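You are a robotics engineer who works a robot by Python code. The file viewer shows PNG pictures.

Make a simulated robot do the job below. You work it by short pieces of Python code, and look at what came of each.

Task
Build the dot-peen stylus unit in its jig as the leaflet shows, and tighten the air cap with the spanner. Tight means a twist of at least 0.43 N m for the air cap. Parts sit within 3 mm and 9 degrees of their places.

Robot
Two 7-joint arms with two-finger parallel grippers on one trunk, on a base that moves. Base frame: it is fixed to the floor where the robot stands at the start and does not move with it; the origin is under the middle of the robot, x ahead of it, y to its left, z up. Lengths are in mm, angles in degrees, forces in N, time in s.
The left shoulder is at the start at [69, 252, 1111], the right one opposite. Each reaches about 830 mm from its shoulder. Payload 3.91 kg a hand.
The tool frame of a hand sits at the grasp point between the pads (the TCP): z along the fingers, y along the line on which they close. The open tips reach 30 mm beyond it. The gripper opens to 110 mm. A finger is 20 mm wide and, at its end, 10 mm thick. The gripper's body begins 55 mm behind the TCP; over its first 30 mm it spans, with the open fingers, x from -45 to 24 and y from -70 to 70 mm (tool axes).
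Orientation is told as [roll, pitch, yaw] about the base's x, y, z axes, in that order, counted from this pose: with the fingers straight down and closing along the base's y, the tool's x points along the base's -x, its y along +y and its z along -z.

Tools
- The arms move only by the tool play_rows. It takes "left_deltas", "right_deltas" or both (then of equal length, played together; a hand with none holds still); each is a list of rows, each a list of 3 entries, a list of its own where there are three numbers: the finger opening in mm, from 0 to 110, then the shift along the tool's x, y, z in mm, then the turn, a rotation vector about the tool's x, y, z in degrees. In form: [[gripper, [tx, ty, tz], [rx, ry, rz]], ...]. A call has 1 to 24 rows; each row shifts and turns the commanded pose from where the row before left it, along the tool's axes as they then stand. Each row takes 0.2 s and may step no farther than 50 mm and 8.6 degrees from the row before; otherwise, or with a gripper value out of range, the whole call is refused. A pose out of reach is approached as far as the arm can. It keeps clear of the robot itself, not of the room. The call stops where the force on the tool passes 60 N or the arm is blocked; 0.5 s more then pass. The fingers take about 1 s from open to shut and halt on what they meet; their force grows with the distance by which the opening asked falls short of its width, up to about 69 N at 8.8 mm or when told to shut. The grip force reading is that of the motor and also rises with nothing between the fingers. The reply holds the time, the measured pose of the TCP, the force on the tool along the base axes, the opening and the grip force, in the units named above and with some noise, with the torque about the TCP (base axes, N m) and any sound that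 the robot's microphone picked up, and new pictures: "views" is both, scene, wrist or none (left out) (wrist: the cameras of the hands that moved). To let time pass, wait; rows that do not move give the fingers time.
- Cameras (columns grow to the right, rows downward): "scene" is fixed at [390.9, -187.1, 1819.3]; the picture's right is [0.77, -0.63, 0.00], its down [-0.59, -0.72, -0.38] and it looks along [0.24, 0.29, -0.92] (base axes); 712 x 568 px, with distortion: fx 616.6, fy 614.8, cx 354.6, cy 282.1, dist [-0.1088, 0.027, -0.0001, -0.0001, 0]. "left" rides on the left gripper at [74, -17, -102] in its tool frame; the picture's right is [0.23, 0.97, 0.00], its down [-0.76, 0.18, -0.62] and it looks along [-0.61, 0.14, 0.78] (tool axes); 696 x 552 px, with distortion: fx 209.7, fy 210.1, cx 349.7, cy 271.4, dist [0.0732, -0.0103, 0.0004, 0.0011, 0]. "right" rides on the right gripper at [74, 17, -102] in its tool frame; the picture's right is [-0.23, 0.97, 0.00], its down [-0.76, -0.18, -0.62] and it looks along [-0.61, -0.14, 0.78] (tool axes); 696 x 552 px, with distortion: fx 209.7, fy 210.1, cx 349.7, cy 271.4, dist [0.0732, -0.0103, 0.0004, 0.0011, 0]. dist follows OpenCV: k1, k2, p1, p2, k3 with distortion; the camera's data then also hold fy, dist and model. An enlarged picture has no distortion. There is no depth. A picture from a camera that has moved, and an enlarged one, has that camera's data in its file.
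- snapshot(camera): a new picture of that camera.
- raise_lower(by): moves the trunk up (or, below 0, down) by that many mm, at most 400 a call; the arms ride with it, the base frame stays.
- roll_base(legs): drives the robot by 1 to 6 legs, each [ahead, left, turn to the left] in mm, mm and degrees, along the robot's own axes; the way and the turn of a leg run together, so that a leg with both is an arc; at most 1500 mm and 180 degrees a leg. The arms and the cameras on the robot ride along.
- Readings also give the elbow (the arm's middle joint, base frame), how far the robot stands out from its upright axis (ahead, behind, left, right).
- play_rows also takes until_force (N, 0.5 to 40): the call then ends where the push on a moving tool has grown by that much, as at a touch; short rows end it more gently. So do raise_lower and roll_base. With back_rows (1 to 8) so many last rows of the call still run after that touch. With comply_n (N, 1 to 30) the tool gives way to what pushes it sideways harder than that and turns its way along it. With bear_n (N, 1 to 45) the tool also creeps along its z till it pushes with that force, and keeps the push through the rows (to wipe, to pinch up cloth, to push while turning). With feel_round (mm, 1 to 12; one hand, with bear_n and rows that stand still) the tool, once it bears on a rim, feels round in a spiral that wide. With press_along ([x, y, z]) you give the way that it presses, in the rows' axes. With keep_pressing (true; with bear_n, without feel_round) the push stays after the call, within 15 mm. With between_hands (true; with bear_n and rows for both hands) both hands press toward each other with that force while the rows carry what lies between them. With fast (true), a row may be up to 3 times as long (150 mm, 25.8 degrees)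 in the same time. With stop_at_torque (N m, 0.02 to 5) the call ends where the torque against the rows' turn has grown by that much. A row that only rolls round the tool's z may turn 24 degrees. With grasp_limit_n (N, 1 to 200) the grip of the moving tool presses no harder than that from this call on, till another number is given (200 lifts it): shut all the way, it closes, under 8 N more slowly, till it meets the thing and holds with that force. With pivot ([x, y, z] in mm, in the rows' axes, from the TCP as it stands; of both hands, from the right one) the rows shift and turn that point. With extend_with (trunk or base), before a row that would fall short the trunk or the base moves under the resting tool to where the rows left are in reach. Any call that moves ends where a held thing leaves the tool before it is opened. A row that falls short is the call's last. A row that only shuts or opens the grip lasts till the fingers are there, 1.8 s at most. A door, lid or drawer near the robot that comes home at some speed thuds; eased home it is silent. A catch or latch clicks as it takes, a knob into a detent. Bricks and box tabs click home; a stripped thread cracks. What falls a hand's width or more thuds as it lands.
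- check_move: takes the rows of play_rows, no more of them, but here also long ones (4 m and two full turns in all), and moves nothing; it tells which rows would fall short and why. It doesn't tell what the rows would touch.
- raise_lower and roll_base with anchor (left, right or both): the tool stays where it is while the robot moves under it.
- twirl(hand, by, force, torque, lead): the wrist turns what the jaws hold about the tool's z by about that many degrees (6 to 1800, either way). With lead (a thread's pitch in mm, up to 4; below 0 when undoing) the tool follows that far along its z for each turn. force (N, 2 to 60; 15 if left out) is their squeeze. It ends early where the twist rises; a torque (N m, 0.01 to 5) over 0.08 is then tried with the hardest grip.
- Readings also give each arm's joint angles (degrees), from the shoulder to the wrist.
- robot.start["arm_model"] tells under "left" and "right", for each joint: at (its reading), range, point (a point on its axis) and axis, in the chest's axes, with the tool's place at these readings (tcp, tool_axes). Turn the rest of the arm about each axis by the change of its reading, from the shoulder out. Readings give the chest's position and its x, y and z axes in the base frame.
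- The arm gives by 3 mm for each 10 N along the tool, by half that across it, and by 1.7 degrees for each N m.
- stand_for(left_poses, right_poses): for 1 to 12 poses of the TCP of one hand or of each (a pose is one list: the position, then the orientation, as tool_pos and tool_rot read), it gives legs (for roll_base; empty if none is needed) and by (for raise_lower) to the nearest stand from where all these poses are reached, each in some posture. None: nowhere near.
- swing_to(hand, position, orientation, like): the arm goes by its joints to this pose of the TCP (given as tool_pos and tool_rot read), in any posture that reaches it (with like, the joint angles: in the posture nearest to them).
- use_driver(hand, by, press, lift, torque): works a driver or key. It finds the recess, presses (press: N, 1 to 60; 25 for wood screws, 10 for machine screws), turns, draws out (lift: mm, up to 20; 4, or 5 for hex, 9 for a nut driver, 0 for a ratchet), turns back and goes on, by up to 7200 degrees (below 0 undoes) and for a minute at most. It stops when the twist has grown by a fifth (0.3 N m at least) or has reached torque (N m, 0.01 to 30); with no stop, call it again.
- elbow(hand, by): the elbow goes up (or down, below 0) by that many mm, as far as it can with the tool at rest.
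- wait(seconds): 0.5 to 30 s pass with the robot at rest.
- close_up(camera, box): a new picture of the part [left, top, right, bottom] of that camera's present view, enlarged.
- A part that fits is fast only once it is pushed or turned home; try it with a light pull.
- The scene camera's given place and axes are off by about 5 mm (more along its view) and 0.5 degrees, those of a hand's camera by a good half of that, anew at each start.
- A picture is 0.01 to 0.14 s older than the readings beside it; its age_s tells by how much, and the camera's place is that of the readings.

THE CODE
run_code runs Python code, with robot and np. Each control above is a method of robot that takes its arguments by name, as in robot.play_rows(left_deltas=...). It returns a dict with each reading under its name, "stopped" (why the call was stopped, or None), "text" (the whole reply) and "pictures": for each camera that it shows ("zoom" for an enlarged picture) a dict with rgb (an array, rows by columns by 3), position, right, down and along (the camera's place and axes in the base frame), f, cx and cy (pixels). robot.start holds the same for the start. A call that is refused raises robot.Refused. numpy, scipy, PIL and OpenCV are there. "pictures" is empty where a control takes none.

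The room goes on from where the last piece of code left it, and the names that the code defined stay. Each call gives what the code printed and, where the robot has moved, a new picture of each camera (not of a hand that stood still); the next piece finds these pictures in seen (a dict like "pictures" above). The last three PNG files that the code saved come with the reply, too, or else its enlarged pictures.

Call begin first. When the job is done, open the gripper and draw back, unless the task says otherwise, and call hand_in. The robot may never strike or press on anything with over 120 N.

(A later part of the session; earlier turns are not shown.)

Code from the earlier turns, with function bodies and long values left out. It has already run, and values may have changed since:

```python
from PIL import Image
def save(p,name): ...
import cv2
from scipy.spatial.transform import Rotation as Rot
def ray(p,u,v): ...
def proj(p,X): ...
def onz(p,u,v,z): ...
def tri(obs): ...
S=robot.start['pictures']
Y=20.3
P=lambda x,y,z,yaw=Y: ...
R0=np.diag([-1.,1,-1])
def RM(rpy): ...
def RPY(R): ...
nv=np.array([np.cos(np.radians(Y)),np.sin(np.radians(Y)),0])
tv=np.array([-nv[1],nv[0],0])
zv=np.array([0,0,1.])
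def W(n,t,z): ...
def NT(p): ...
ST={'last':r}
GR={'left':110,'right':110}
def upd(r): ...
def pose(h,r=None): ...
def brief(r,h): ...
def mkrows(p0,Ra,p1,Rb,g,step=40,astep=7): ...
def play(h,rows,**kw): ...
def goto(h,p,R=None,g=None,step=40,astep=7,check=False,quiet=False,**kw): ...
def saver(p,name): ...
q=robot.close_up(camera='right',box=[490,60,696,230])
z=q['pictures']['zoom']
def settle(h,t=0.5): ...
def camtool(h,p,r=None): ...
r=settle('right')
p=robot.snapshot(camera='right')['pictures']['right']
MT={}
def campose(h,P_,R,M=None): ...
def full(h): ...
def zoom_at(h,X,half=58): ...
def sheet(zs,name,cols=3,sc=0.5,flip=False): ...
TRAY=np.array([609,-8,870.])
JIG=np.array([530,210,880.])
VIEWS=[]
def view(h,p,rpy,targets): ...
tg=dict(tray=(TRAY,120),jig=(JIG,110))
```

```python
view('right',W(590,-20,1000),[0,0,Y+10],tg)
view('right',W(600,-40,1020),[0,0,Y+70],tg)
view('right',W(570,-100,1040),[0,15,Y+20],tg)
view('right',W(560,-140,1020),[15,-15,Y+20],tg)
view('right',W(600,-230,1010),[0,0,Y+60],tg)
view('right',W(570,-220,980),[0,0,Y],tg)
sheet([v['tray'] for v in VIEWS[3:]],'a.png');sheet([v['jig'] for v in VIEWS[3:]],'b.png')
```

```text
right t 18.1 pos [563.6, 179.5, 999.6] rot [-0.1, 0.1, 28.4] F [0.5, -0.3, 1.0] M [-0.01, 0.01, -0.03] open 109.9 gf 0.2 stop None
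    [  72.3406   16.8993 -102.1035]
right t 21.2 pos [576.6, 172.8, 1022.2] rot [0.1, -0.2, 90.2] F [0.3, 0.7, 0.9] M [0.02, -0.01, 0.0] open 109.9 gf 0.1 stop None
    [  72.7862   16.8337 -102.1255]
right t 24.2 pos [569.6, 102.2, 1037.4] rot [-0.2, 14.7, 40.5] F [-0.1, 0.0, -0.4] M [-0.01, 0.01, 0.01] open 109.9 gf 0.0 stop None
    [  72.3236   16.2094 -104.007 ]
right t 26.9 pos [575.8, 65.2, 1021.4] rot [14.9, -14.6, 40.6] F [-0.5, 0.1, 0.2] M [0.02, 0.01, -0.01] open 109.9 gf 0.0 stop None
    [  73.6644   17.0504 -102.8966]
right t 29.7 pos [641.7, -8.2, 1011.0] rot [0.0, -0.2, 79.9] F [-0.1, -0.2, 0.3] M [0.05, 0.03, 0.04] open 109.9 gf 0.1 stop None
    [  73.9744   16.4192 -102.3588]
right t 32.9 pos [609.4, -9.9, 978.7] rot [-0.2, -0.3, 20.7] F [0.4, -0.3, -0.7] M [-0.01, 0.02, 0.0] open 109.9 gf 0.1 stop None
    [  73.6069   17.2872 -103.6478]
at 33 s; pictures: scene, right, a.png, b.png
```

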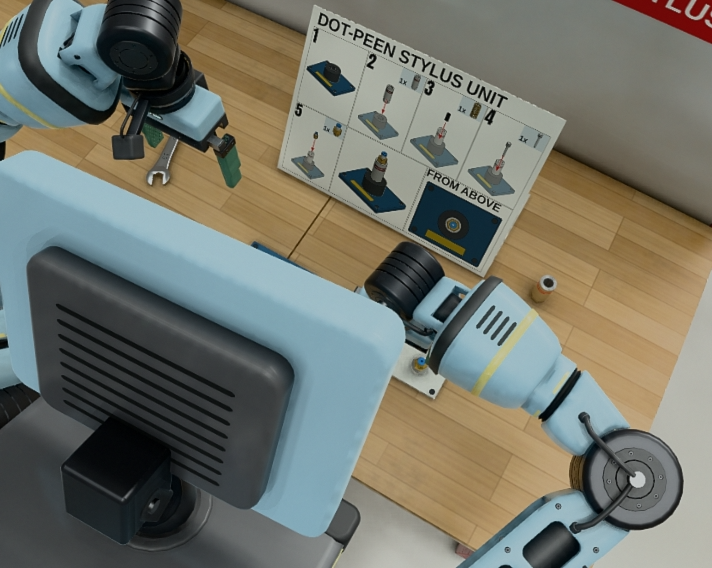

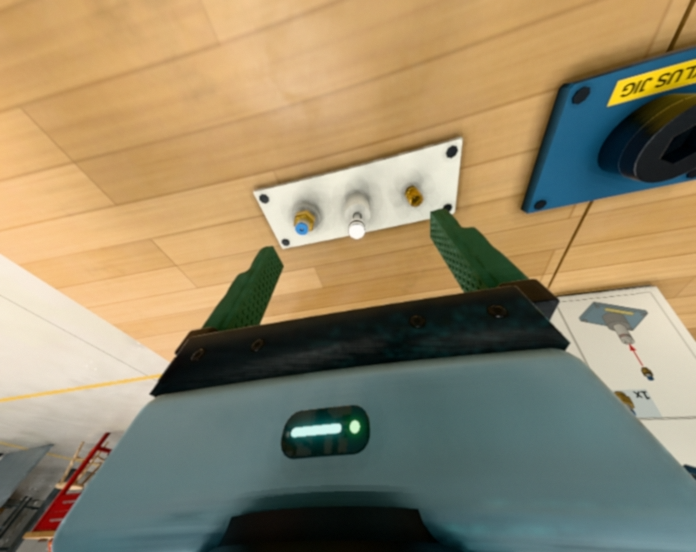

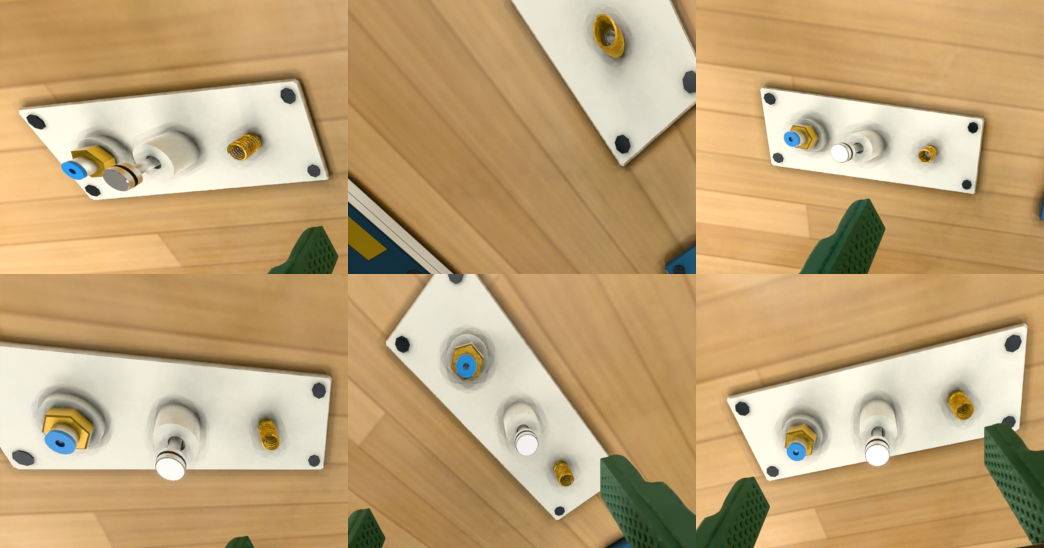

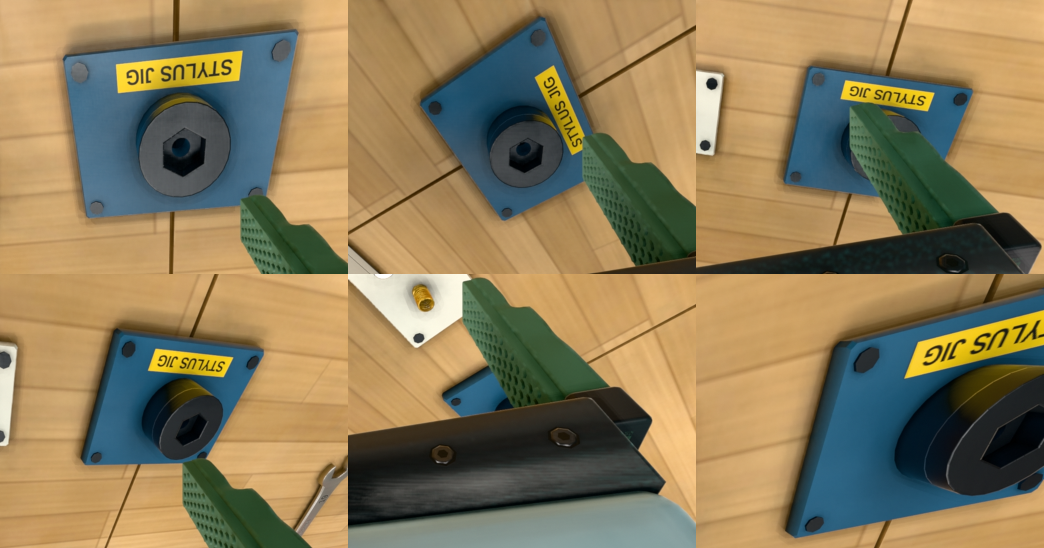

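```python
from scipy.optimize import least_squares
from scipy import ndimage as ndi
def blob(img,u,v,score,rad=28):
    u=int(u);v=int(v); x0=max(0,u-rad);y0=max(0,v-rad)
    s=score(img[y0:v+rad,x0:u+rad].astype(float)); s=cv2.GaussianBlur(s,(0,0),0.8)
    c=s[v-y0-3:v-y0+4,u-x0-3:u-x0+4].mean(); bg=np.percentile(s,35)
    m=s>(c+bg)/2; lab,_=ndi.label(m); k=lab[v-y0,u-x0]
    m=ndi.binary_fill_holes(lab==k); yy,xx=np.nonzero(m)
    return xx.mean()+x0,yy.mean()+y0,m.sum()
dark=lambda a:-a.mean(2)
man={0:dict(Ta=(51,135),Tb=(84,198),Tc=(302,69),Td=(306,148)),1:dict(Ta=(20,25),Tb=(30,133),Tc=(319,166),Td=(293,239)),2:dict(Ta=(90,175),Tc=(239,32),Td=(283,92)),
3:dict(Ta=(36,121),Tc=(288,95),Td=(314,171)),4:dict(Td=(274,144)),5:dict(Ta=(73,98),Tb=(82,158),Tc=(277,127),Td=(271,184)),6:dict(Tb=(23,184),Tc=(319,116),Td=(314,186)),7:dict(Tb=(54,70),Td=(211,237)),8:dict(Ta=(46,134),Tb=(76,197),Tc=(317,69))}
OBS=[]
for i,d in man.items():
    z=VIEWS[i]['tray']
    for k,(u,v) in d.items():
        a=blob(z['rgb'],2*u,2*v,dark,rad=34); OBS.append((i,z,k,a[0],a[1]))
    a=z['rgb'].astype(float); m=(a[...,2]-a[...,0]>50)&(a[...,2]>150)
    lab,nn=ndi.label(m)
    if nn and i!=4:
        k=np.argmax(ndi.sum(m,lab,range(1,nn+1)))+1; m=ndi.binary_fill_holes(lab==k); yy,xx=np.nonzero(m); OBS.append((i,z,'capTop',xx.mean(),yy.mean()))
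def label_corners(z):
    a=cv2.GaussianBlur(z['rgb'].astype(float),(0,0),0.7); s=a[...,0]-a[...,2]
    m=(s>125)&(a[...,1]>160)&(a[...,2]<95); lab,nn=ndi.label(m); k=np.argmax(ndi.sum(m,lab,range(1,nn+1)))+1
    m=ndi.binary_fill_holes(lab==k)
    m=ndi.binary_fill_holes(ndi.binary_dilation(m,iterations=3)&(s>50))
    c=max(cv2.findContours(m.astype(np.uint8),cv2.RETR_EXTERNAL,cv2.CHAIN_APPROX_NONE)[0],key=len)
    ap=cv2.approxPolyDP(cv2.convexHull(c),6,True)[:,0].astype(float); c=c[:,0].astype(float)
    if len(ap)!=4: return None
    Ls=[]
    for j in range(4):
        p,q=ap[j],ap[(j+1)%4]; d=(q-p)/np.linalg.norm(q-p); nrm=np.array([-d[1],d[0]]); s_=(c-p)@d/np.linalg.norm(q-p)
        pts=c[(abs((c-p)@nrm)<4)&(s_>.12)&(s_<.88)]; mu=pts.mean(0); n_=np.linalg.svd(pts-mu)[2][1]; Ls.append((n_,n_@mu))
    return np.array([np.linalg.solve(np.array([Ls[j][0],Ls[j-1][0]]),[Ls[j][1],Ls[j-1][1]]) for j in range(4)])
for i in (0,1,3,4,6):
    z=VIEWS[i]['jig']; c=label_corners(z)
    if c is None: print(i,'none'); continue
    X=np.array([NT(onz(z,*p,868)) for p in c]); mu=X.mean(0)
    for p,x in zip(c,X): OBS.append((i,z,'L%d%d'%(x[0]>mu[0],x[1]>mu[1]),*p))
names=sorted({o[2] for o in OBS})
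X0={k:tri([(o[1],o[3],o[4]) for o in OBS if o[2]==k]) for k in names}
for k in names: print(k,NT(X0[k][0]),X0[k][1].round(1))
def bundle(h,OBS,fixed={},sp=0.4,sr=0.1):
    names=sorted({o[2] for o in OBS}-set(fixed)); vs=sorted({o[0] for o in OBS})
    x0=np.concatenate([np.zeros(6)]+[tri([(o[1],o[3],o[4]) for o in OBS if o[2]==k])[0] for k in names]+[np.zeros(6*len(vs))])
    def un(x):
        M=(MT0[h][0]+x[:3],Rot.from_rotvec(x[3:6],degrees=True).as_matrix()@MT0[h][1])
        pts={k:x[6+3*j:9+3*j] for j,k in enumerate(names)}; pts.update(fixed)
        return M,pts,x[6+3*len(names):].reshape(-1,6)
    def res(x):
        M,pts,dv=un(x); out=[]
        for i,z,k,u,v in OBS:
            e=dv[vs.index(i)]
            c=campose(h,z['tp']+e[:3],Rot.from_rotvec(e[3:],degrees=True).as_matrix()@z['tR'],M); d=pts[k]-c['position']
            out+= [(z['cx']+z['f']*(d@c['right'])/(d@c['along'])-u)/0.7,(z['cy']+z['f']*(d@c['down'])/(d@c['along'])-v)/0.7]
        return np.concatenate([out,x[:3]/3,x[3:6]/0.4,(dv[:,:3]/sp).ravel(),(dv[:,3:]/sr).ravel()])
    s=least_squares(res,x0,loss='soft_l1'); M,pts,dv=un(s.x)
    cov=np.linalg.inv(s.jac.T@s.jac); sd=np.sqrt(np.diag(cov))
    print('mount',s.x[:6].round(2),'sd',sd[:6].round(2),'rms px',np.sqrt(np.mean(s.fun[:2*len(OBS)]**2))*0.7); print(dv.round(2))
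    for j,k in enumerate(names): print(k,pts[k].round(1),NT(pts[k]).round(1),sd[6+3*j:9+3*j].round(2))
    return M,pts,dict(zip(vs,dv))
MT0=dict(MT)
M,PTS,DV=bundle('right',OBS)
```

```text
L00 [533.4515 -19.9324 870.0871] [1.6 0.8 1.1 2.2 0.8]
L01 [532.9749  47.0545 871.5523] [0.7 2.  1.8 4.  0.9]
L10 [547.7384 -19.6284 869.498 ] [1.5 0.7 1.5 2.2 0.6]
L11 [545.389   45.5441 874.36  ] [1.3 2.5 2.5 4.7 0.9]
Ta [ 550.1203 -305.193   867.5628] [0.7 2.  1.9 0.4 0.7 0.4]
Tb [ 602.3383 -305.0546  867.028 ] [1.  1.5 0.9 1.1 0.4 1.1]
Tc [ 549.9621 -124.9925  865.8906] [0.8 2.  1.9 0.4 0.8 1.2 0.8]
Td [ 601.8591 -124.2525  866.0347] [1.4 1.3 2.3 0.1 2.6 0.9 1.  0.4]
capTop [ 575.9619 -269.3162  899.0712] [0.8 1.8 1.9 0.5 0.8 1.1 0.5 0.9]
mount [ 2.82  1.5  -2.17 -0.13 -0.14  0.  ] sd [0.86 0.76 1.27 0.16 0.18 0.13] rms px 2.7663674947932826
[[-0.11 -0.11  0.05 -0.    0.01 -0.02]
 [-0.21 -0.42  0.02 -0.1   0.02  0.03]
 [ 0.23  0.1  -0.43  0.08 -0.03  0.01]
 [ 0.08  0.1  -0.16 -0.   -0.03  0.02]
 [ 0.09 -0.08  0.3   0.02  0.02 -0.03]
 [ 0.24  0.09  0.17 -0.02 -0.05  0.02]
 [-0.58  0.09 -0.18  0.01  0.05 -0.05]
 [-0.    0.44 -0.01  0.03 -0.    0.02]
 [ 0.05 -0.23  0.15 -0.02  0.    0.02]]
L00 [504.3 166.1 871.9] [530.6 -19.2 871.9] [0.5  0.49 1.43]
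L01 [479.7 231.9 871.8] [530.3  51.1 871.8] [0.6  0.77 1.66]
L10 [517.4 171.1 871.7] [544.7 -19.  871.7] [0.5  0.54 1.45]
L11 [492.7 236.7 871.9] [544.2  51.1 871.9] [0.6  0.78 1.66]
Ta [620.1 -96.  867.2] [ 548.3 -305.1  867.2] [0.64 0.79 1.62]
Tb [669.  -78.  866.8] [ 600.4 -305.3  866.8] [0.67 0.68 1.51]
Tc [556.6  74.4 866.4] [ 547.8 -123.4  866.4] [0.42 0.41 1.28]
Td [605.4  92.6 866.6] [ 599.9 -123.2  866.6] [0.46 0.4  1.28]
capTop [632.1 -53.5 898.4] [ 574.2 -269.5  898.4] [0.54 0.58 1.36]
at 33 s; pictures: none, as the robot has not moved
```

```python
def recam(z,dv=None):
    z=dict(z); e=np.zeros(6) if dv is None else dv
    z.update(campose(z['h'],z['tp']+e[:3],Rot.from_rotvec(e[3:],degrees=True).as_matrix()@z['tR'])); return z
MT['right']=M
good=[]
for o in OBS:
    e=proj(recam(o[1],DV[o[0]]),PTS[o[2]])[0]-o[3:5]
    if np.linalg.norm(e)>2: print('drop',o[0],o[2],e)
    else: good.append(o)
M,PTS,DV=bundle('right',good,sp=0.3,sr=0.07); MT['right']=M
for i,v in enumerate(VIEWS):
    for k in v: v[k]=recam(v[k],DV.get(i))
def crop(z,X,name=None,r=130,sc=3):
    u,v=proj(z,X)[0]; d=dict(z)
    A=np.array([[sc,0,-sc*(u-r)],[0,sc,-sc*(v-r)]],float)
    d['rgb']=cv2.warpAffine(z['rgb'],A,(int(2*r*sc),int(2*r*sc)),flags=cv2.INTER_CUBIC)
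    d['f']=z['f']*sc; d['cx']=sc*(z['cx']-(u-r)); d['cy']=sc*(z['cy']-(v-r))
    if name: save(d,name)
    return d
def ortho(z,C,half=30,ppm=12,gam=1.0,grid=5):
    # top view on the level plane through C; up = n, left = t
    N=int(2*half*ppm); jj,ii=np.meshgrid(np.arange(N),np.arange(N))
    X=C+np.outer((N/2-ii.ravel())/ppm,nv)+np.outer((N/2-jj.ravel())/ppm,tv)
    d=X-z['position']; al=d@z['along']
    if z.get('dist') is not None: uv=proj(z,X)
    else: uv=np.stack([z['cx']+z['f']*(d@z['right'])/al,z['cy']+z['f']*(d@z['down'])/al],1)
    im=cv2.remap(z['rgb'],uv[:,0].reshape(N,N).astype(np.float32),uv[:,1].reshape(N,N).astype(np.float32),cv2.INTER_CUBIC)
    im=(255*(im/255.)**gam).astype(np.uint8)
    if grid:
        for k in range(-int(half//grid),int(half//grid)+1):
            for l in range(-int(half//grid),int(half//grid)+1):
                cv2.circle(im,(int(N/2+k*grid*ppm),int(N/2+l*grid*ppm)),2 if (k or l) else 3,(255,0,0) if (k or l) else (0,255,0),-1)
    return im
C=W(572,16,902)
sheet([ortho(VIEWS[i]['jig'],C,half=32,ppm=8,gam=0.6) for i in (0,3,4,6)],'a.png',cols=2,sc=1)
```

```text
drop 4 L01 [ 6.9044 17.4411]
drop 4 L11 [-7.7853 20.3355]
drop 4 L10 [ 1.8242 -2.6276]
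mount [ 2.57  1.29 -2.48 -0.18 -0.06 -0.01] sd [0.75 0.66 1.05 0.14 0.16 0.11] rms px 0.17651726794458675
[[-0.1  -0.13  0.03 -0.    0.01 -0.02]
 [-0.21 -0.52  0.05 -0.06  0.02  0.02]
 [ 0.23  0.12 -0.26  0.06 -0.02  0.01]
 [ 0.06  0.1   0.05  0.   -0.01  0.02]
 [ 0.09 -0.02 -0.1  -0.   -0.02  0.  ]
 [ 0.28  0.05  0.16 -0.02 -0.04  0.02]
 [-0.59  0.09 -0.1   0.03  0.06 -0.07]
 [-0.02  0.44  0.    0.03  0.    0.01]
 [ 0.03 -0.23  0.11 -0.02  0.    0.01]]
L00 [504.2 166.  872.2] [530.5 -19.2 872.2] [0.39 0.39 1.17]
L01 [479.5 232.1 872. ] [530.2  51.3 872. ] [0.48 0.62 1.37]
L10 [517.3 170.9 872.2] [544.5 -19.1 872.2] [0.4  0.42 1.18]
L11 [492.6 237.  872. ] [544.2  51.4 872. ] [0.47 0.63 1.37]
Ta [620.  -95.9 867.5] [ 548.2 -305.1  867.5] [0.52 0.68 1.37]
Tb [669.  -78.1 866.9] [ 600.4 -305.3  866.9] [0.56 0.58 1.27]
Tc [556.6  74.3 866.7] [ 547.8 -123.4  866.7] [0.34 0.33 1.05]
Td [605.4  92.5 866.7] [ 599.9 -123.3  866.7] [0.38 0.32 1.05]
capTop [632.  -53.6 898.6] [ 574.2 -269.5  898.6] [0.44 0.5  1.12]
at 33 s; pictures: a.png
```

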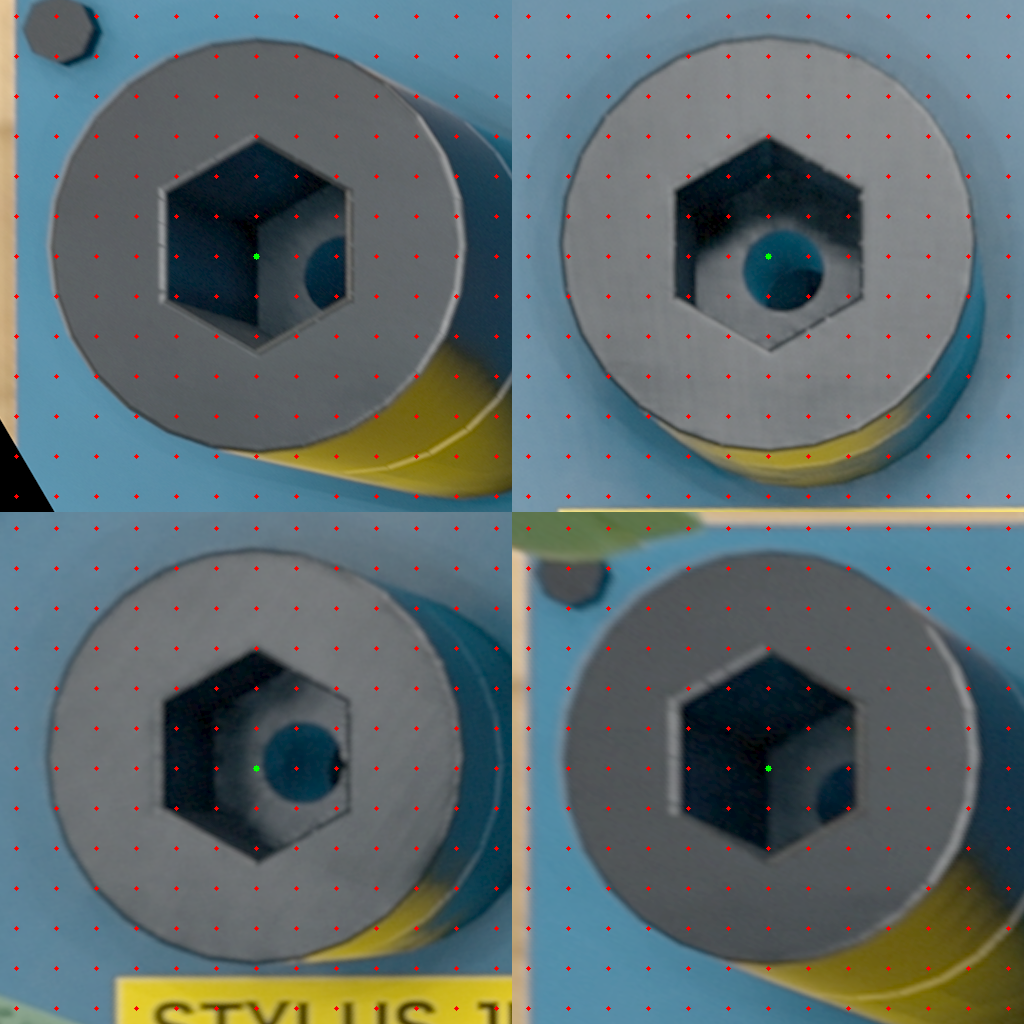

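```python
JIG=W(573.5,16.0,902)
BODY=W(778,-392,890)
tg=dict(body=(BODY,58))
goto('right',W(600,-280,1030),[0,0,Y],quiet=True)
goto('right',W(740,-410,1010),[0,0,Y],check=True)
b1=view('right',W(720,-410,1000),[0,0,Y],tg)
b2=view('right',W(720,-470,1000),[0,0,Y+45],tg)
b3=view('right',W(690,-350,1000),[0,0,Y-40],tg)
for b,nm in zip((b1,b2,b3),'abc'): save(b['body'],nm+'.png')
```

```text
every row is in reach
right t 36.7 pos [816.8, -136.4, 1000.7] rot [0.0, -0.2, 20.2] F [-0.7, -0.6, -0.2] M [-0.01, 0.0, -0.02] open 109.9 gf 0.0 stop None
    [  74.3726   18.4381 -102.4602]
right t 39.2 pos [827.5, -168.6, 1000.3] rot [-0.1, 0.1, 47.3] F [0.4, 0.9, 0.5] M [0.02, 0.02, 0.03] open 109.9 gf 0.1 stop None
    [  72.8528   15.7625 -101.8007]
right t 42.6 pos [772.0, -88.3, 998.8] rot [-0.1, -0.1, -19.8] F [-0.1, 0.2, 0.8] M [0.02, 0.01, 0.03] open 109.9 gf 0.2 stop None
    [  73.768    16.8763 -104.5585]
at 43 s; pictures: scene, right, a.png, b.png, c.png
```

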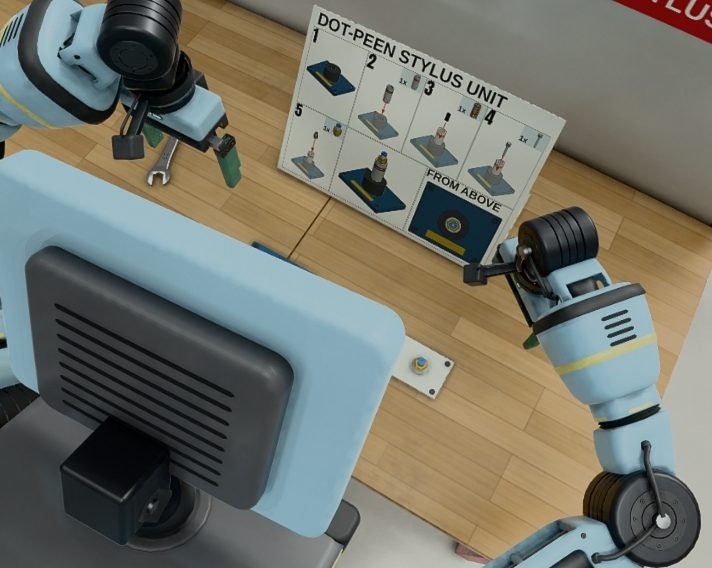

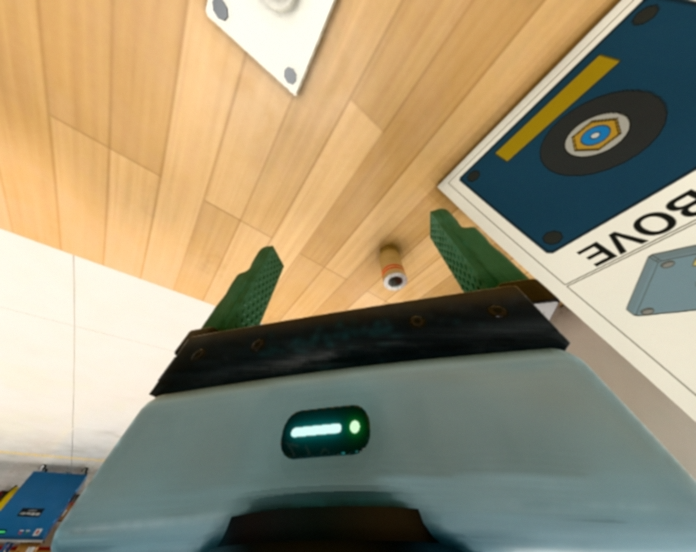

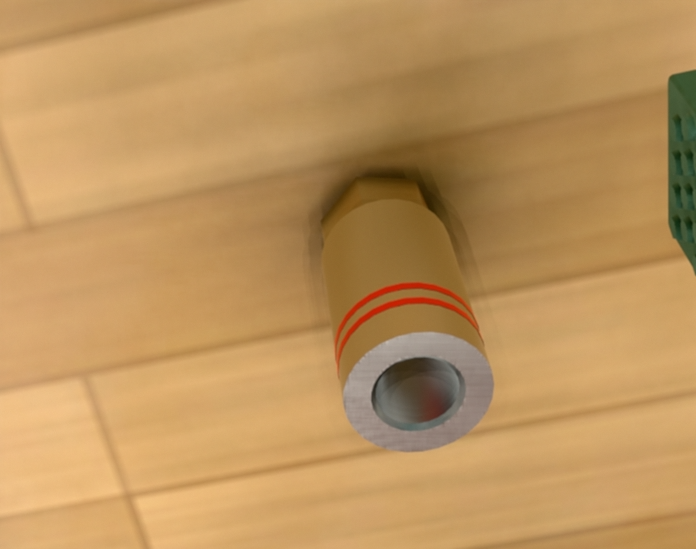

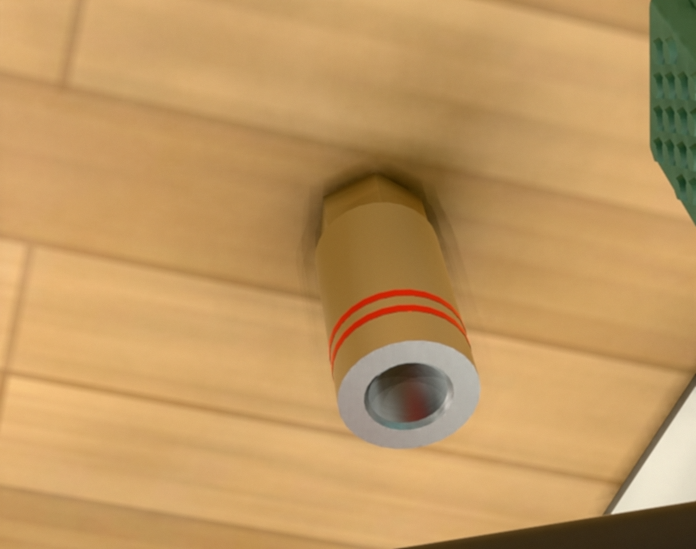

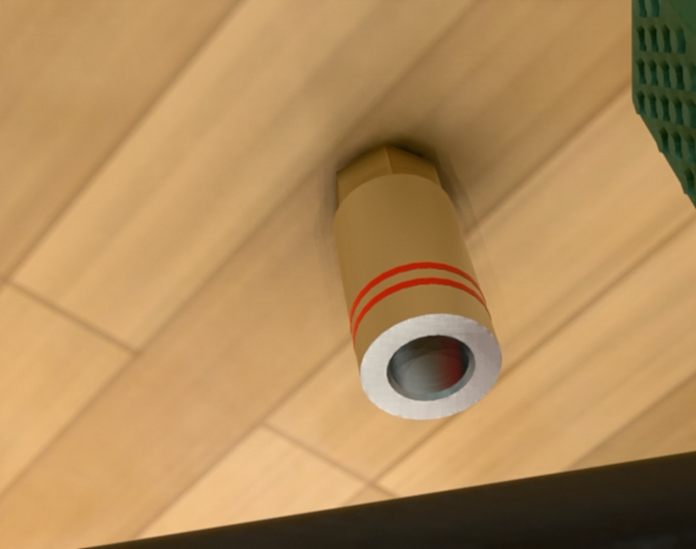

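```python
def goto(h,p,R=None,g=None,step=40,astep=7,check=False,quiet=False,**kw):
    p0,Ra=pose(h)
    if R is None: R=Ra
    elif np.ndim(R)==1: R=RM(R)
    if g is not None: GR[h]=g
    rows=mkrows(p0,Ra,np.array(p,float),R,GR[h],step,astep)
    if check:
        print(robot.check_move(**{h+'_deltas':rows[:24]})['text']); return
    r=play(h,rows,**kw)
    if not quiet: brief(r,h)
    extra(r); return r
def extra(r):
    for l in r['text'].split('\n'):
        if not l.startswith(('clock','left_','right_','trunk travel','robot x','stands out','chest ','right joints allow','left joints allow')): print('  >>',l)
zs=[b['body'] for b in (b1,b2,b3)]
T,e=tri([(zs[0],418,392),(zs[1],408,395),(zs[2],431,367)]); print(NT(T),e)
X,e=tri([(zs[0],363,178),(zs[1],377,174)]); print(NT(X),e)
X,e=tri([(zs[0],416,182),(zs[2],388,146)]); print(NT(X),e)
for zz in (860,):
  for z,pp in zip(zs,([(363,178),(416,182),(322,221)],[(377,174),(324,198),(423,199)],[(388,146),(337,172),(436,167)])):
    for p in pp:
        d=NT(onz(z,*p,zz)-T); print(d[:2].round(1),np.hypot(*d[:2]).round(1),np.degrees(np.arctan2(d[1],d[0])).round(1))
sheet([ortho(z,T,half=20,ppm=9) for z in zs]+[ortho(z,T*[1,1,0]+[0,0,860],half=20,ppm=9) for z in zs],'a.png',sc=1)
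```

```text
[ 783.1301 -383.4403  922.5235] [1.4973 1.9065 0.6301]
[ 770.2783 -385.8789  862.5928] [1.9354 1.9354]
[ 777.027  -374.7762  860.2651] [0.2258 0.2258]
[-9.3 -2.2] 9.5 -166.4
[-5.7  8.7] 10.4 123.3
[ -1.  -12.5] 12.6 -94.5
[-13.7  -2. ] 13.8 -171.7
[ -4.9 -11.5] 12.5 -113.1
[-10.   10.3] 14.4 134.3
[-6.2  8.6] 10.6 125.8
[-10.8  -3.4] 11.3 -162.6
[ 6.3 11.1] 12.8 60.2
at 43 s; pictures: a.png
```

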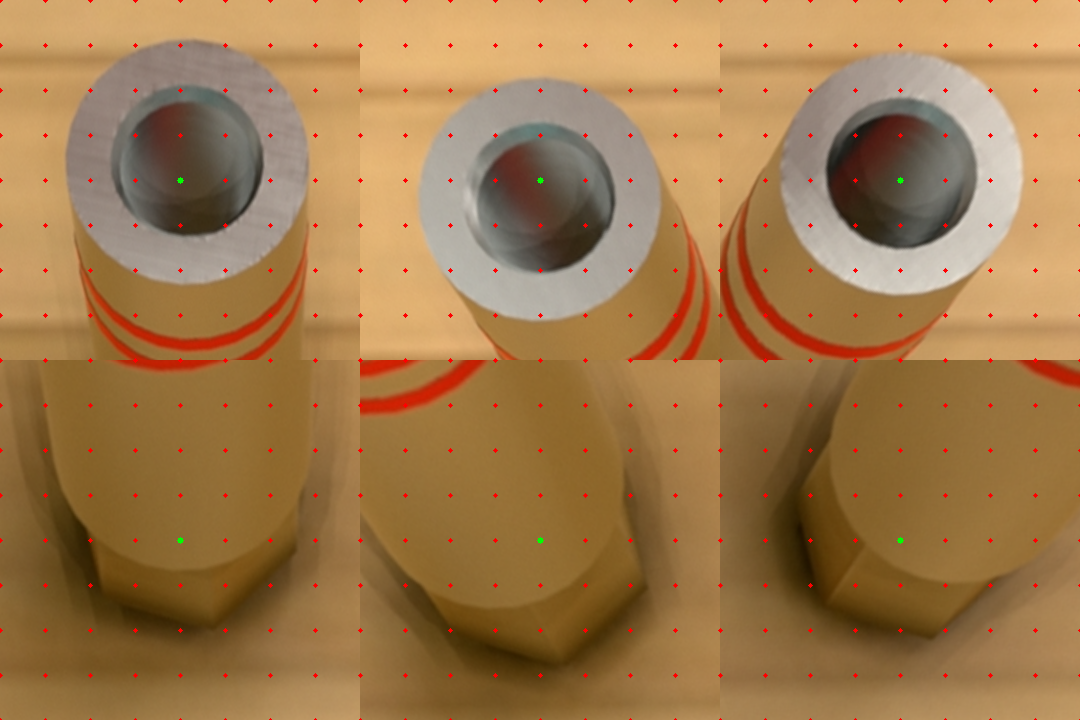

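```python
BODY=W(784.5,-384,922.5)
goto('right',W(740,-384,1000),[0,0,Y+11.5],g=70)
goto('right',W(784,-384,985),[0,0,Y+11.5],check=True)
r=goto('right',W(784,-384,985),[0,0,Y+11.5])
for i in range(2): r=settle('right',1); brief(r,'right')
print(NT(pose('right')[0]),r['right_joint angles'])
z4=zoom_at('right',BODY-[0,0,25])
save(z4,'a.png')
sheet([ortho(z4,BODY,half=20,ppm=12),ortho(z4,BODY*[1,1,0]+[0,0,860],half=20,ppm=12)],'b.png',sc=1,cols=2)
```

```text
right t 44.6 pos [826.9, -104.4, 1002.3] rot [0.5, 0.2, 31.9] F [-0.5, -1.3, 0.1] M [0.02, -0.01, 0.03] open 69.8 gf 0.0 stop None
every row is in reach
right t 45.5 pos [867.4, -87.8, 983.7] rot [0.0, 0.0, 31.6] F [0.0, 0.5, -0.1] M [-0.03, 0.0, -0.01] open 69.8 gf 0.0 stop None
right t 46.5 pos [867.5, -87.6, 983.5] rot [-0.1, -0.1, 31.6] F [-0.2, -0.7, 0.2] M [0.01, 0.02, -0.03] open 69.8 gf 0.0 stop None
right t 47.5 pos [867.5, -87.7, 983.5] rot [-0.1, -0.1, 31.6] F [0.1, 0.6, -0.1] M [0.0, 0.01, 0.01] open 69.8 gf 0.0 stop None
[ 783.1924 -383.2195  983.5   ] [123.3, 25.3, -86.1, 53.0, -90.4, 96.8, -163.1]
at 47 s; pictures: scene, right, a.png, b.png
```

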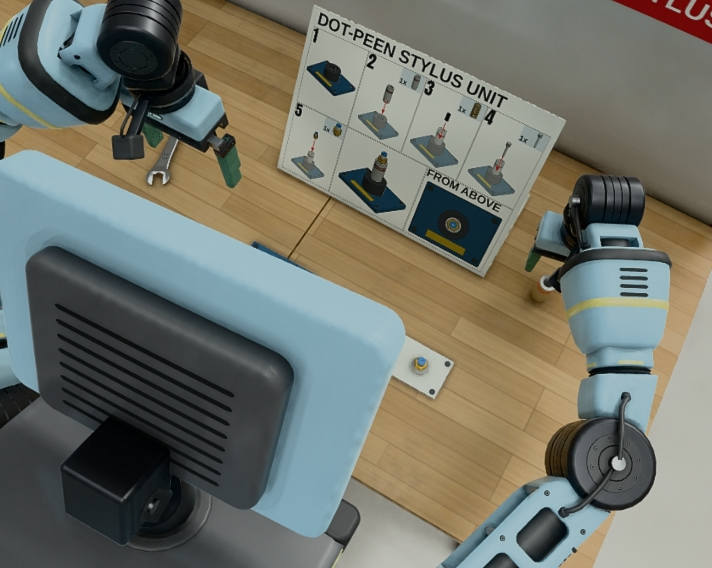

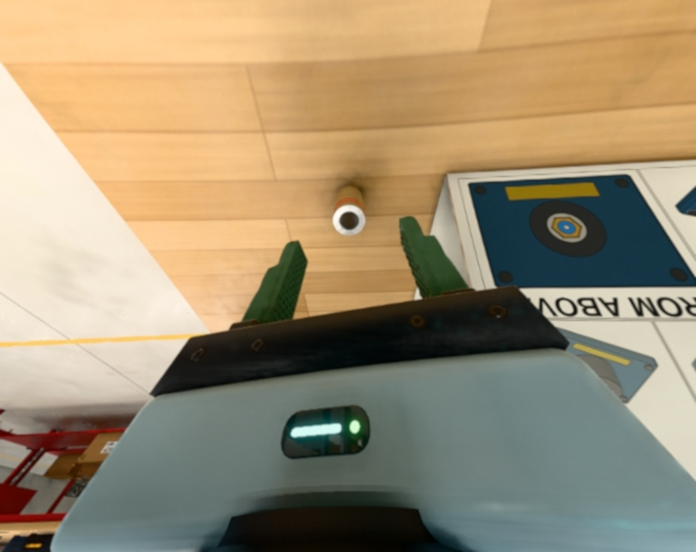

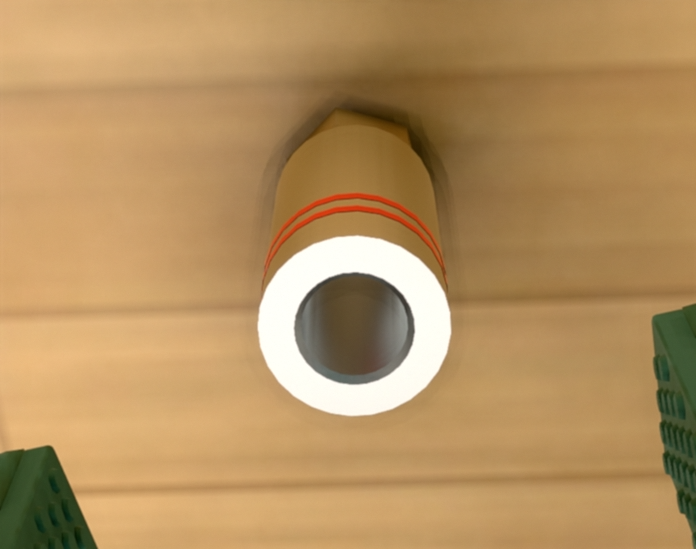

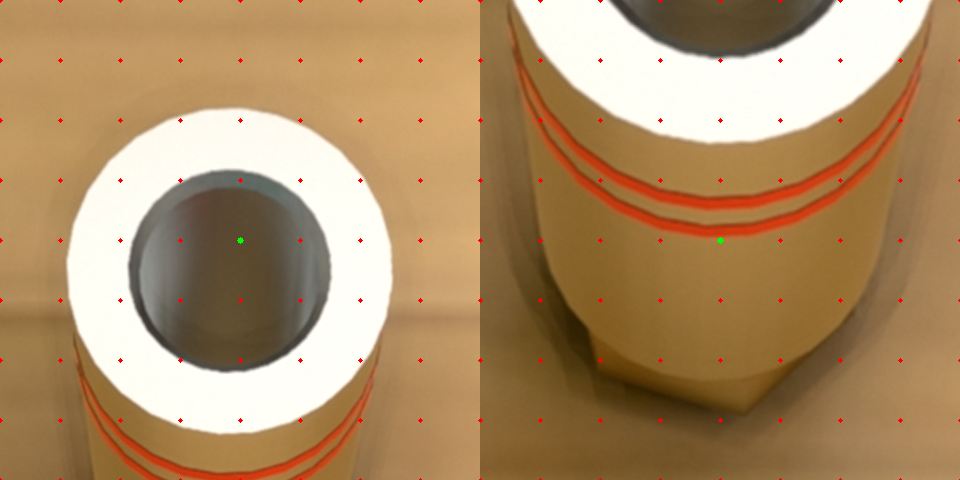

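```python
def fine(h,p,R=None,tol=0.35,n=3,g=None,**kw):
    p=np.array(p,float)
    if R is None: R=pose(h)[1]
    elif np.ndim(R)==1: R=RM(R)
    r=goto(h,p,R,g=g,quiet=True,**kw)
    for i in range(n):
        if r['stopped']: break
        r=settle(h,0.5); P_,Rn=pose(h)
        if np.linalg.norm(P_-p)<tol and np.linalg.norm(Rot.from_matrix(Rn.T@R).as_rotvec(degrees=True))<0.25: break
        r=goto(h,p,R,quiet=True,**kw)
    else: r=settle(h,0.5)
    brief(r,h); print('   nt',NT(pose(h)[0]).round(2)); return r
BODY=W(782.2,-383.2,922.5)
fine('right',BODY+[0,0,32],[0,0,Y+11.5],g=50)
z5=zoom_at('right',BODY-[0,0,15],half=70)
save(z5,'a.png')
sheet([ortho(z5,BODY,half=20,ppm=12),ortho(z5,BODY*[1,1,0]+[0,0,860],half=20,ppm=12)],'b.png',sc=1,cols=2)
print(ST['last']['right_joint angles'])
```

```text
right t 49.7 pos [866.7, -88.0, 954.8] rot [-0.1, -0.1, 31.6] F [0.7, 0.0, -0.4] M [-0.02, -0.01, 0.0] open 50.0 gf 0.1 stop None
   nt [ 782.34 -383.22  954.8 ]
[120.7, 26.4, -86.6, 55.1, -91.2, 94.3, -162.2]
at 50 s; pictures: scene, right, a.png, b.png
```

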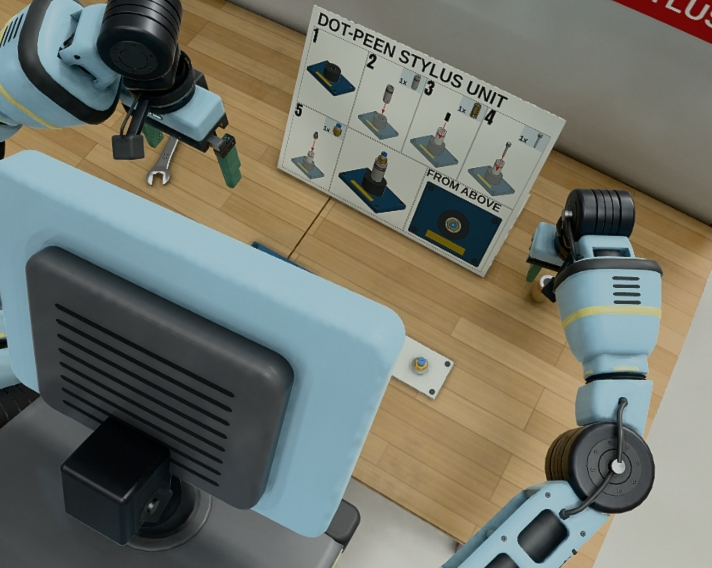

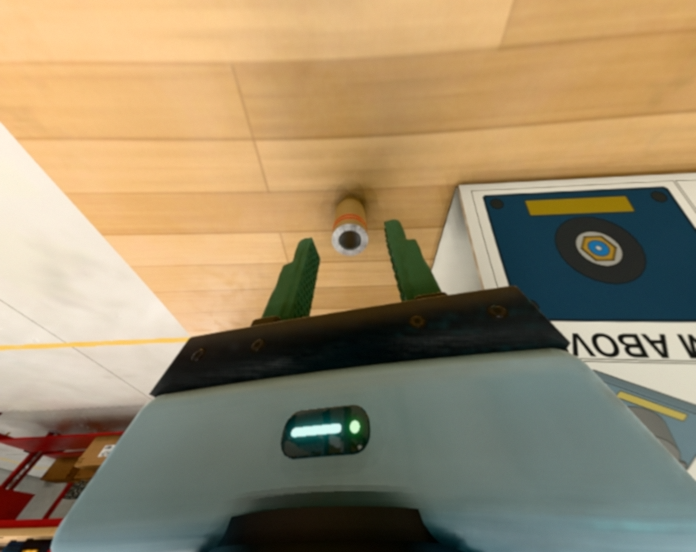

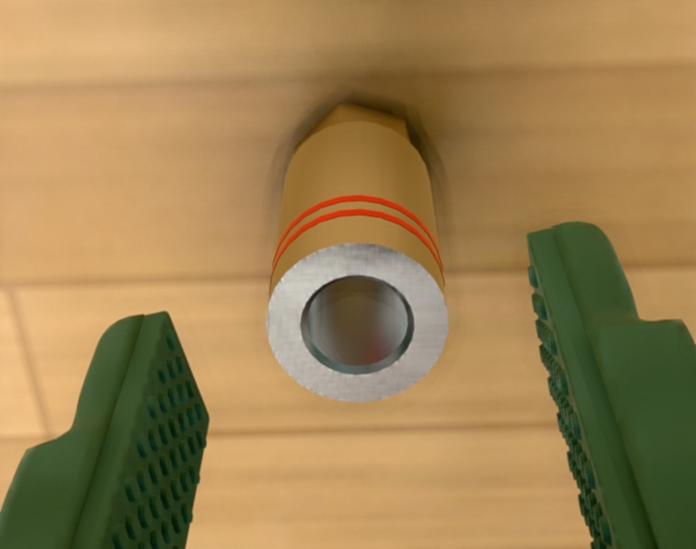

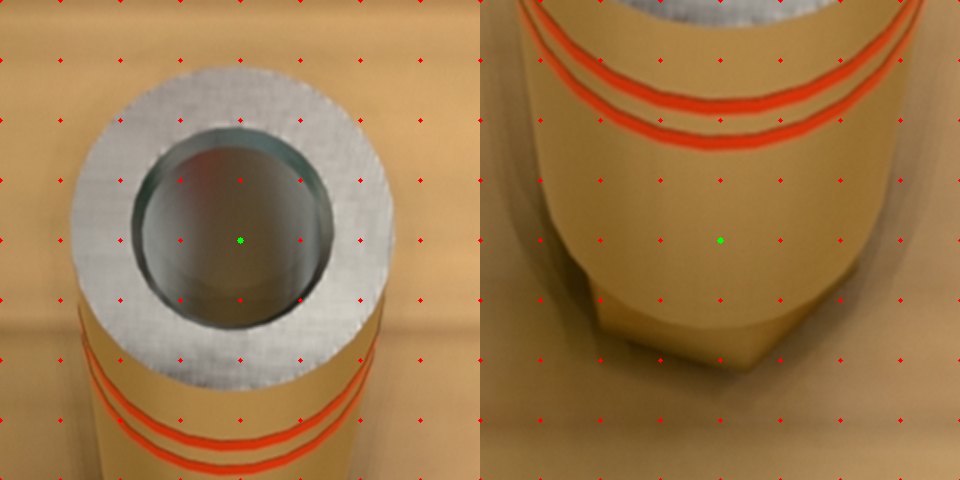

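```python
def toolray(z,u,v):
    o,d=ray(z,u,v); return z['tR'].T@(o-z['tp']),z['tR'].T@d
def ontool(z,u,v,ax,val):
    o,d=toolray(z,u,v); return o+d*(val-o[ax])/d[ax]
print(MT['right'][0])
for uv in ((166,311),(210,418),(528,235)): print(uv,ontool(z5,*uv,2,30),ontool(z5,*uv,1,-25 if uv[0]<350 else 25))
BODY=W(783.0,-382.7,922.5)
fine('right',BODY+[0,0,0],[0,0,Y+11.5],g=50,until_force=5)
z6=zoom_at('right',BODY-[0,0,15],half=70)
save(z6,'a.png')
sheet([ortho(z6,BODY,half=20,ppm=12),ortho(z6,BODY*[1,1,0]+[0,0,860],half=20,ppm=12)],'b.png',sc=1,cols=2)
```

```text
[  76.5728   18.2914 -104.4813]
(166, 311) [  9.1519 -25.4779  30.    ] [  9.888  -25.      28.5318]
(210, 418) [-10.3436 -25.1681  30.    ] [-10.0074 -25.      29.4799]
(528, 235) [ 9.0188 27.1058 30.    ] [25.158  25.     -2.1287]
right t 55.0 pos [867.8, -87.2, 922.9] rot [-0.1, -0.1, 31.7] F [-0.4, 0.5, -0.1] M [0.01, -0.02, 0.02] open 50.0 gf 0.1 stop None
   nt [ 783.65 -382.85  922.9 ]
at 55 s; pictures: scene, right, a.png, b.png
```

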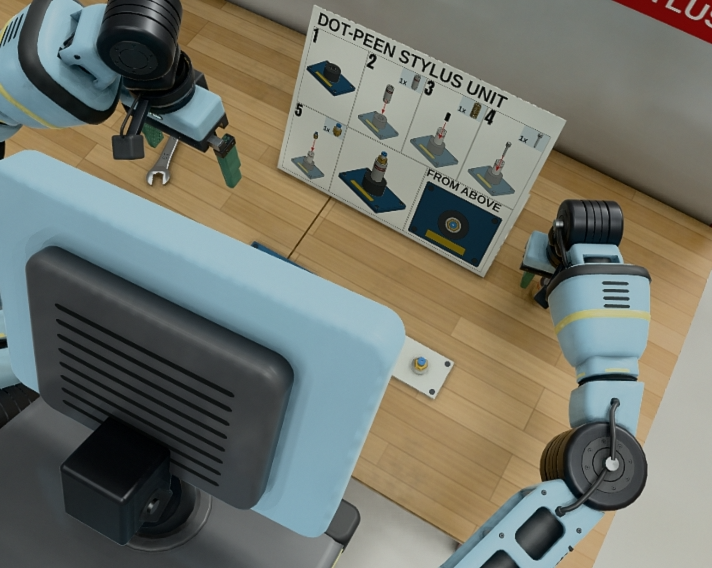

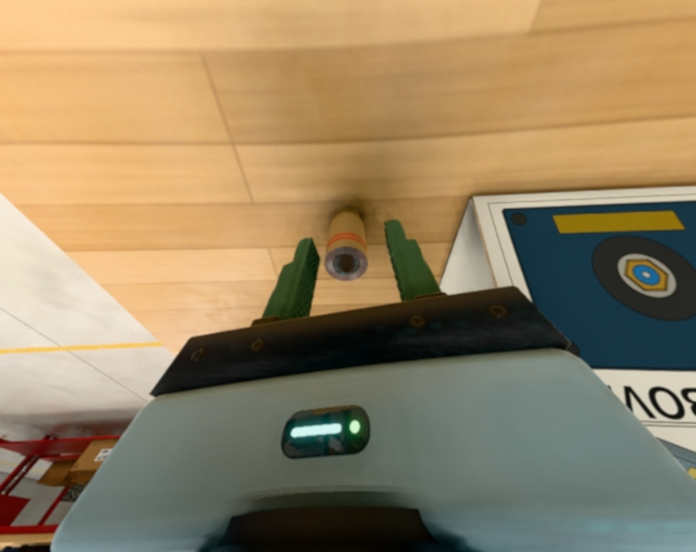

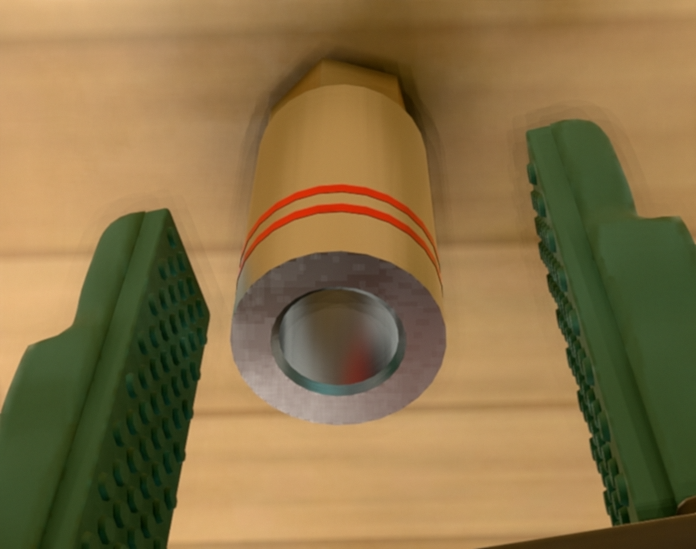

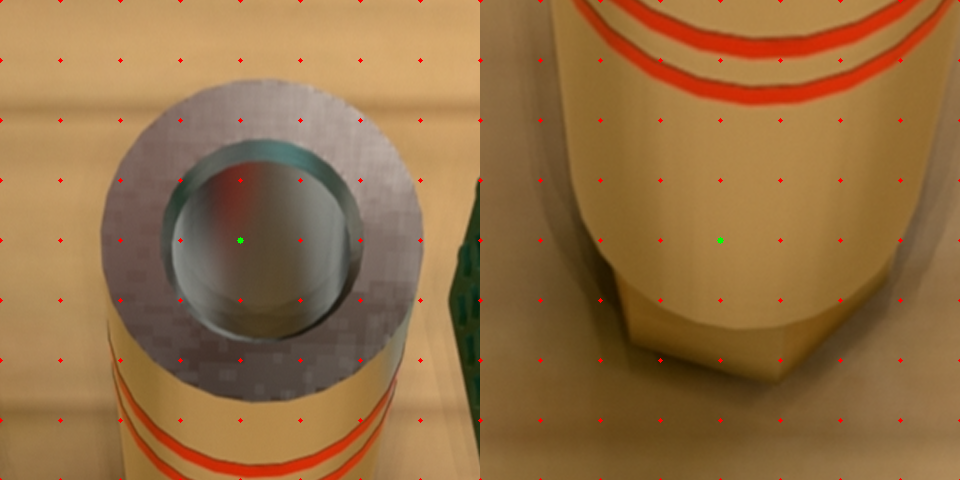

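```python
MT['right']=(MT['right'][0]+np.array([0.6,-0.9,0]),MT['right'][1])
def rel(h,d=(0,0,0),rv=(0,0,0),n=1,g=None,quiet=False,**kw):
    if g is not None: GR[h]=g
    rows=[[float(GR[h]),(np.array(d,float)/n).tolist(),(np.array(rv,float)/n).tolist()] for i in range(n)]
    r=play(h,rows,**kw)
    if not quiet: brief(r,h)
    extra(r); return r
def tortho(z,c,half=20,ppm=12,gam=1.0,grid=5):
    # view on the tool plane z=c[2]; up = -x, left = +y
    N=int(2*half*ppm); jj,ii=np.meshgrid(np.arange(N),np.arange(N))
    Xt=np.array(c,float)+np.outer((N/2-ii.ravel())/ppm,[-1,0,0])+np.outer((N/2-jj.ravel())/ppm,[0,1,0])
    X=z['tp']+Xt@z['tR'].T; d=X-z['position']; al=d@z['along']
    uv=np.stack([z['cx']+z['f']*(d@z['right'])/al,z['cy']+z['f']*(d@z['down'])/al],1)
    im=cv2.remap(z['rgb'],uv[:,0].reshape(N,N).astype(np.float32),uv[:,1].reshape(N,N).astype(np.float32),cv2.INTER_CUBIC)
    im=(255*(im/255.)**gam).astype(np.uint8)
    for k in range(-int(half//grid),int(half//grid)+1):
        for l in range(-int(half//grid),int(half//grid)+1):
            cv2.circle(im,(int(N/2+k*grid*ppm),int(N/2+l*grid*ppm)),2 if (k or l) else 3,(255,0,0) if (k or l) else (0,255,0),-1)
    return im
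def tpt(h,c): P_,R=pose(h); return P_+R@np.array(c,float)
rel('right',(1.2,-2.4,0),g=38); r=settle('right',1); brief(r,'right')
z7=zoom_at('right',tpt('right',(0,0,15)),half=70)
sheet([tortho(z7,(0,0,0.3)),tortho(z7,(0,0,62.8))],'b.png',sc=1,cols=2)
```

```text
right t 55.7 pos [868.2, -89.6, 922.2] rot [-0.1, -0.1, 31.7] F [0.5, -0.5, -0.7] M [-0.01, 0.01, 0.0] open 38.0 gf 0.1 stop None
right t 56.7 pos [868.1, -89.3, 922.2] rot [-0.1, -0.1, 31.7] F [-0.4, 0.2, 0.1] M [-0.04, -0.01, 0.01] open 38.0 gf 0.0 stop None
at 57 s; pictures: scene, right, b.png
```

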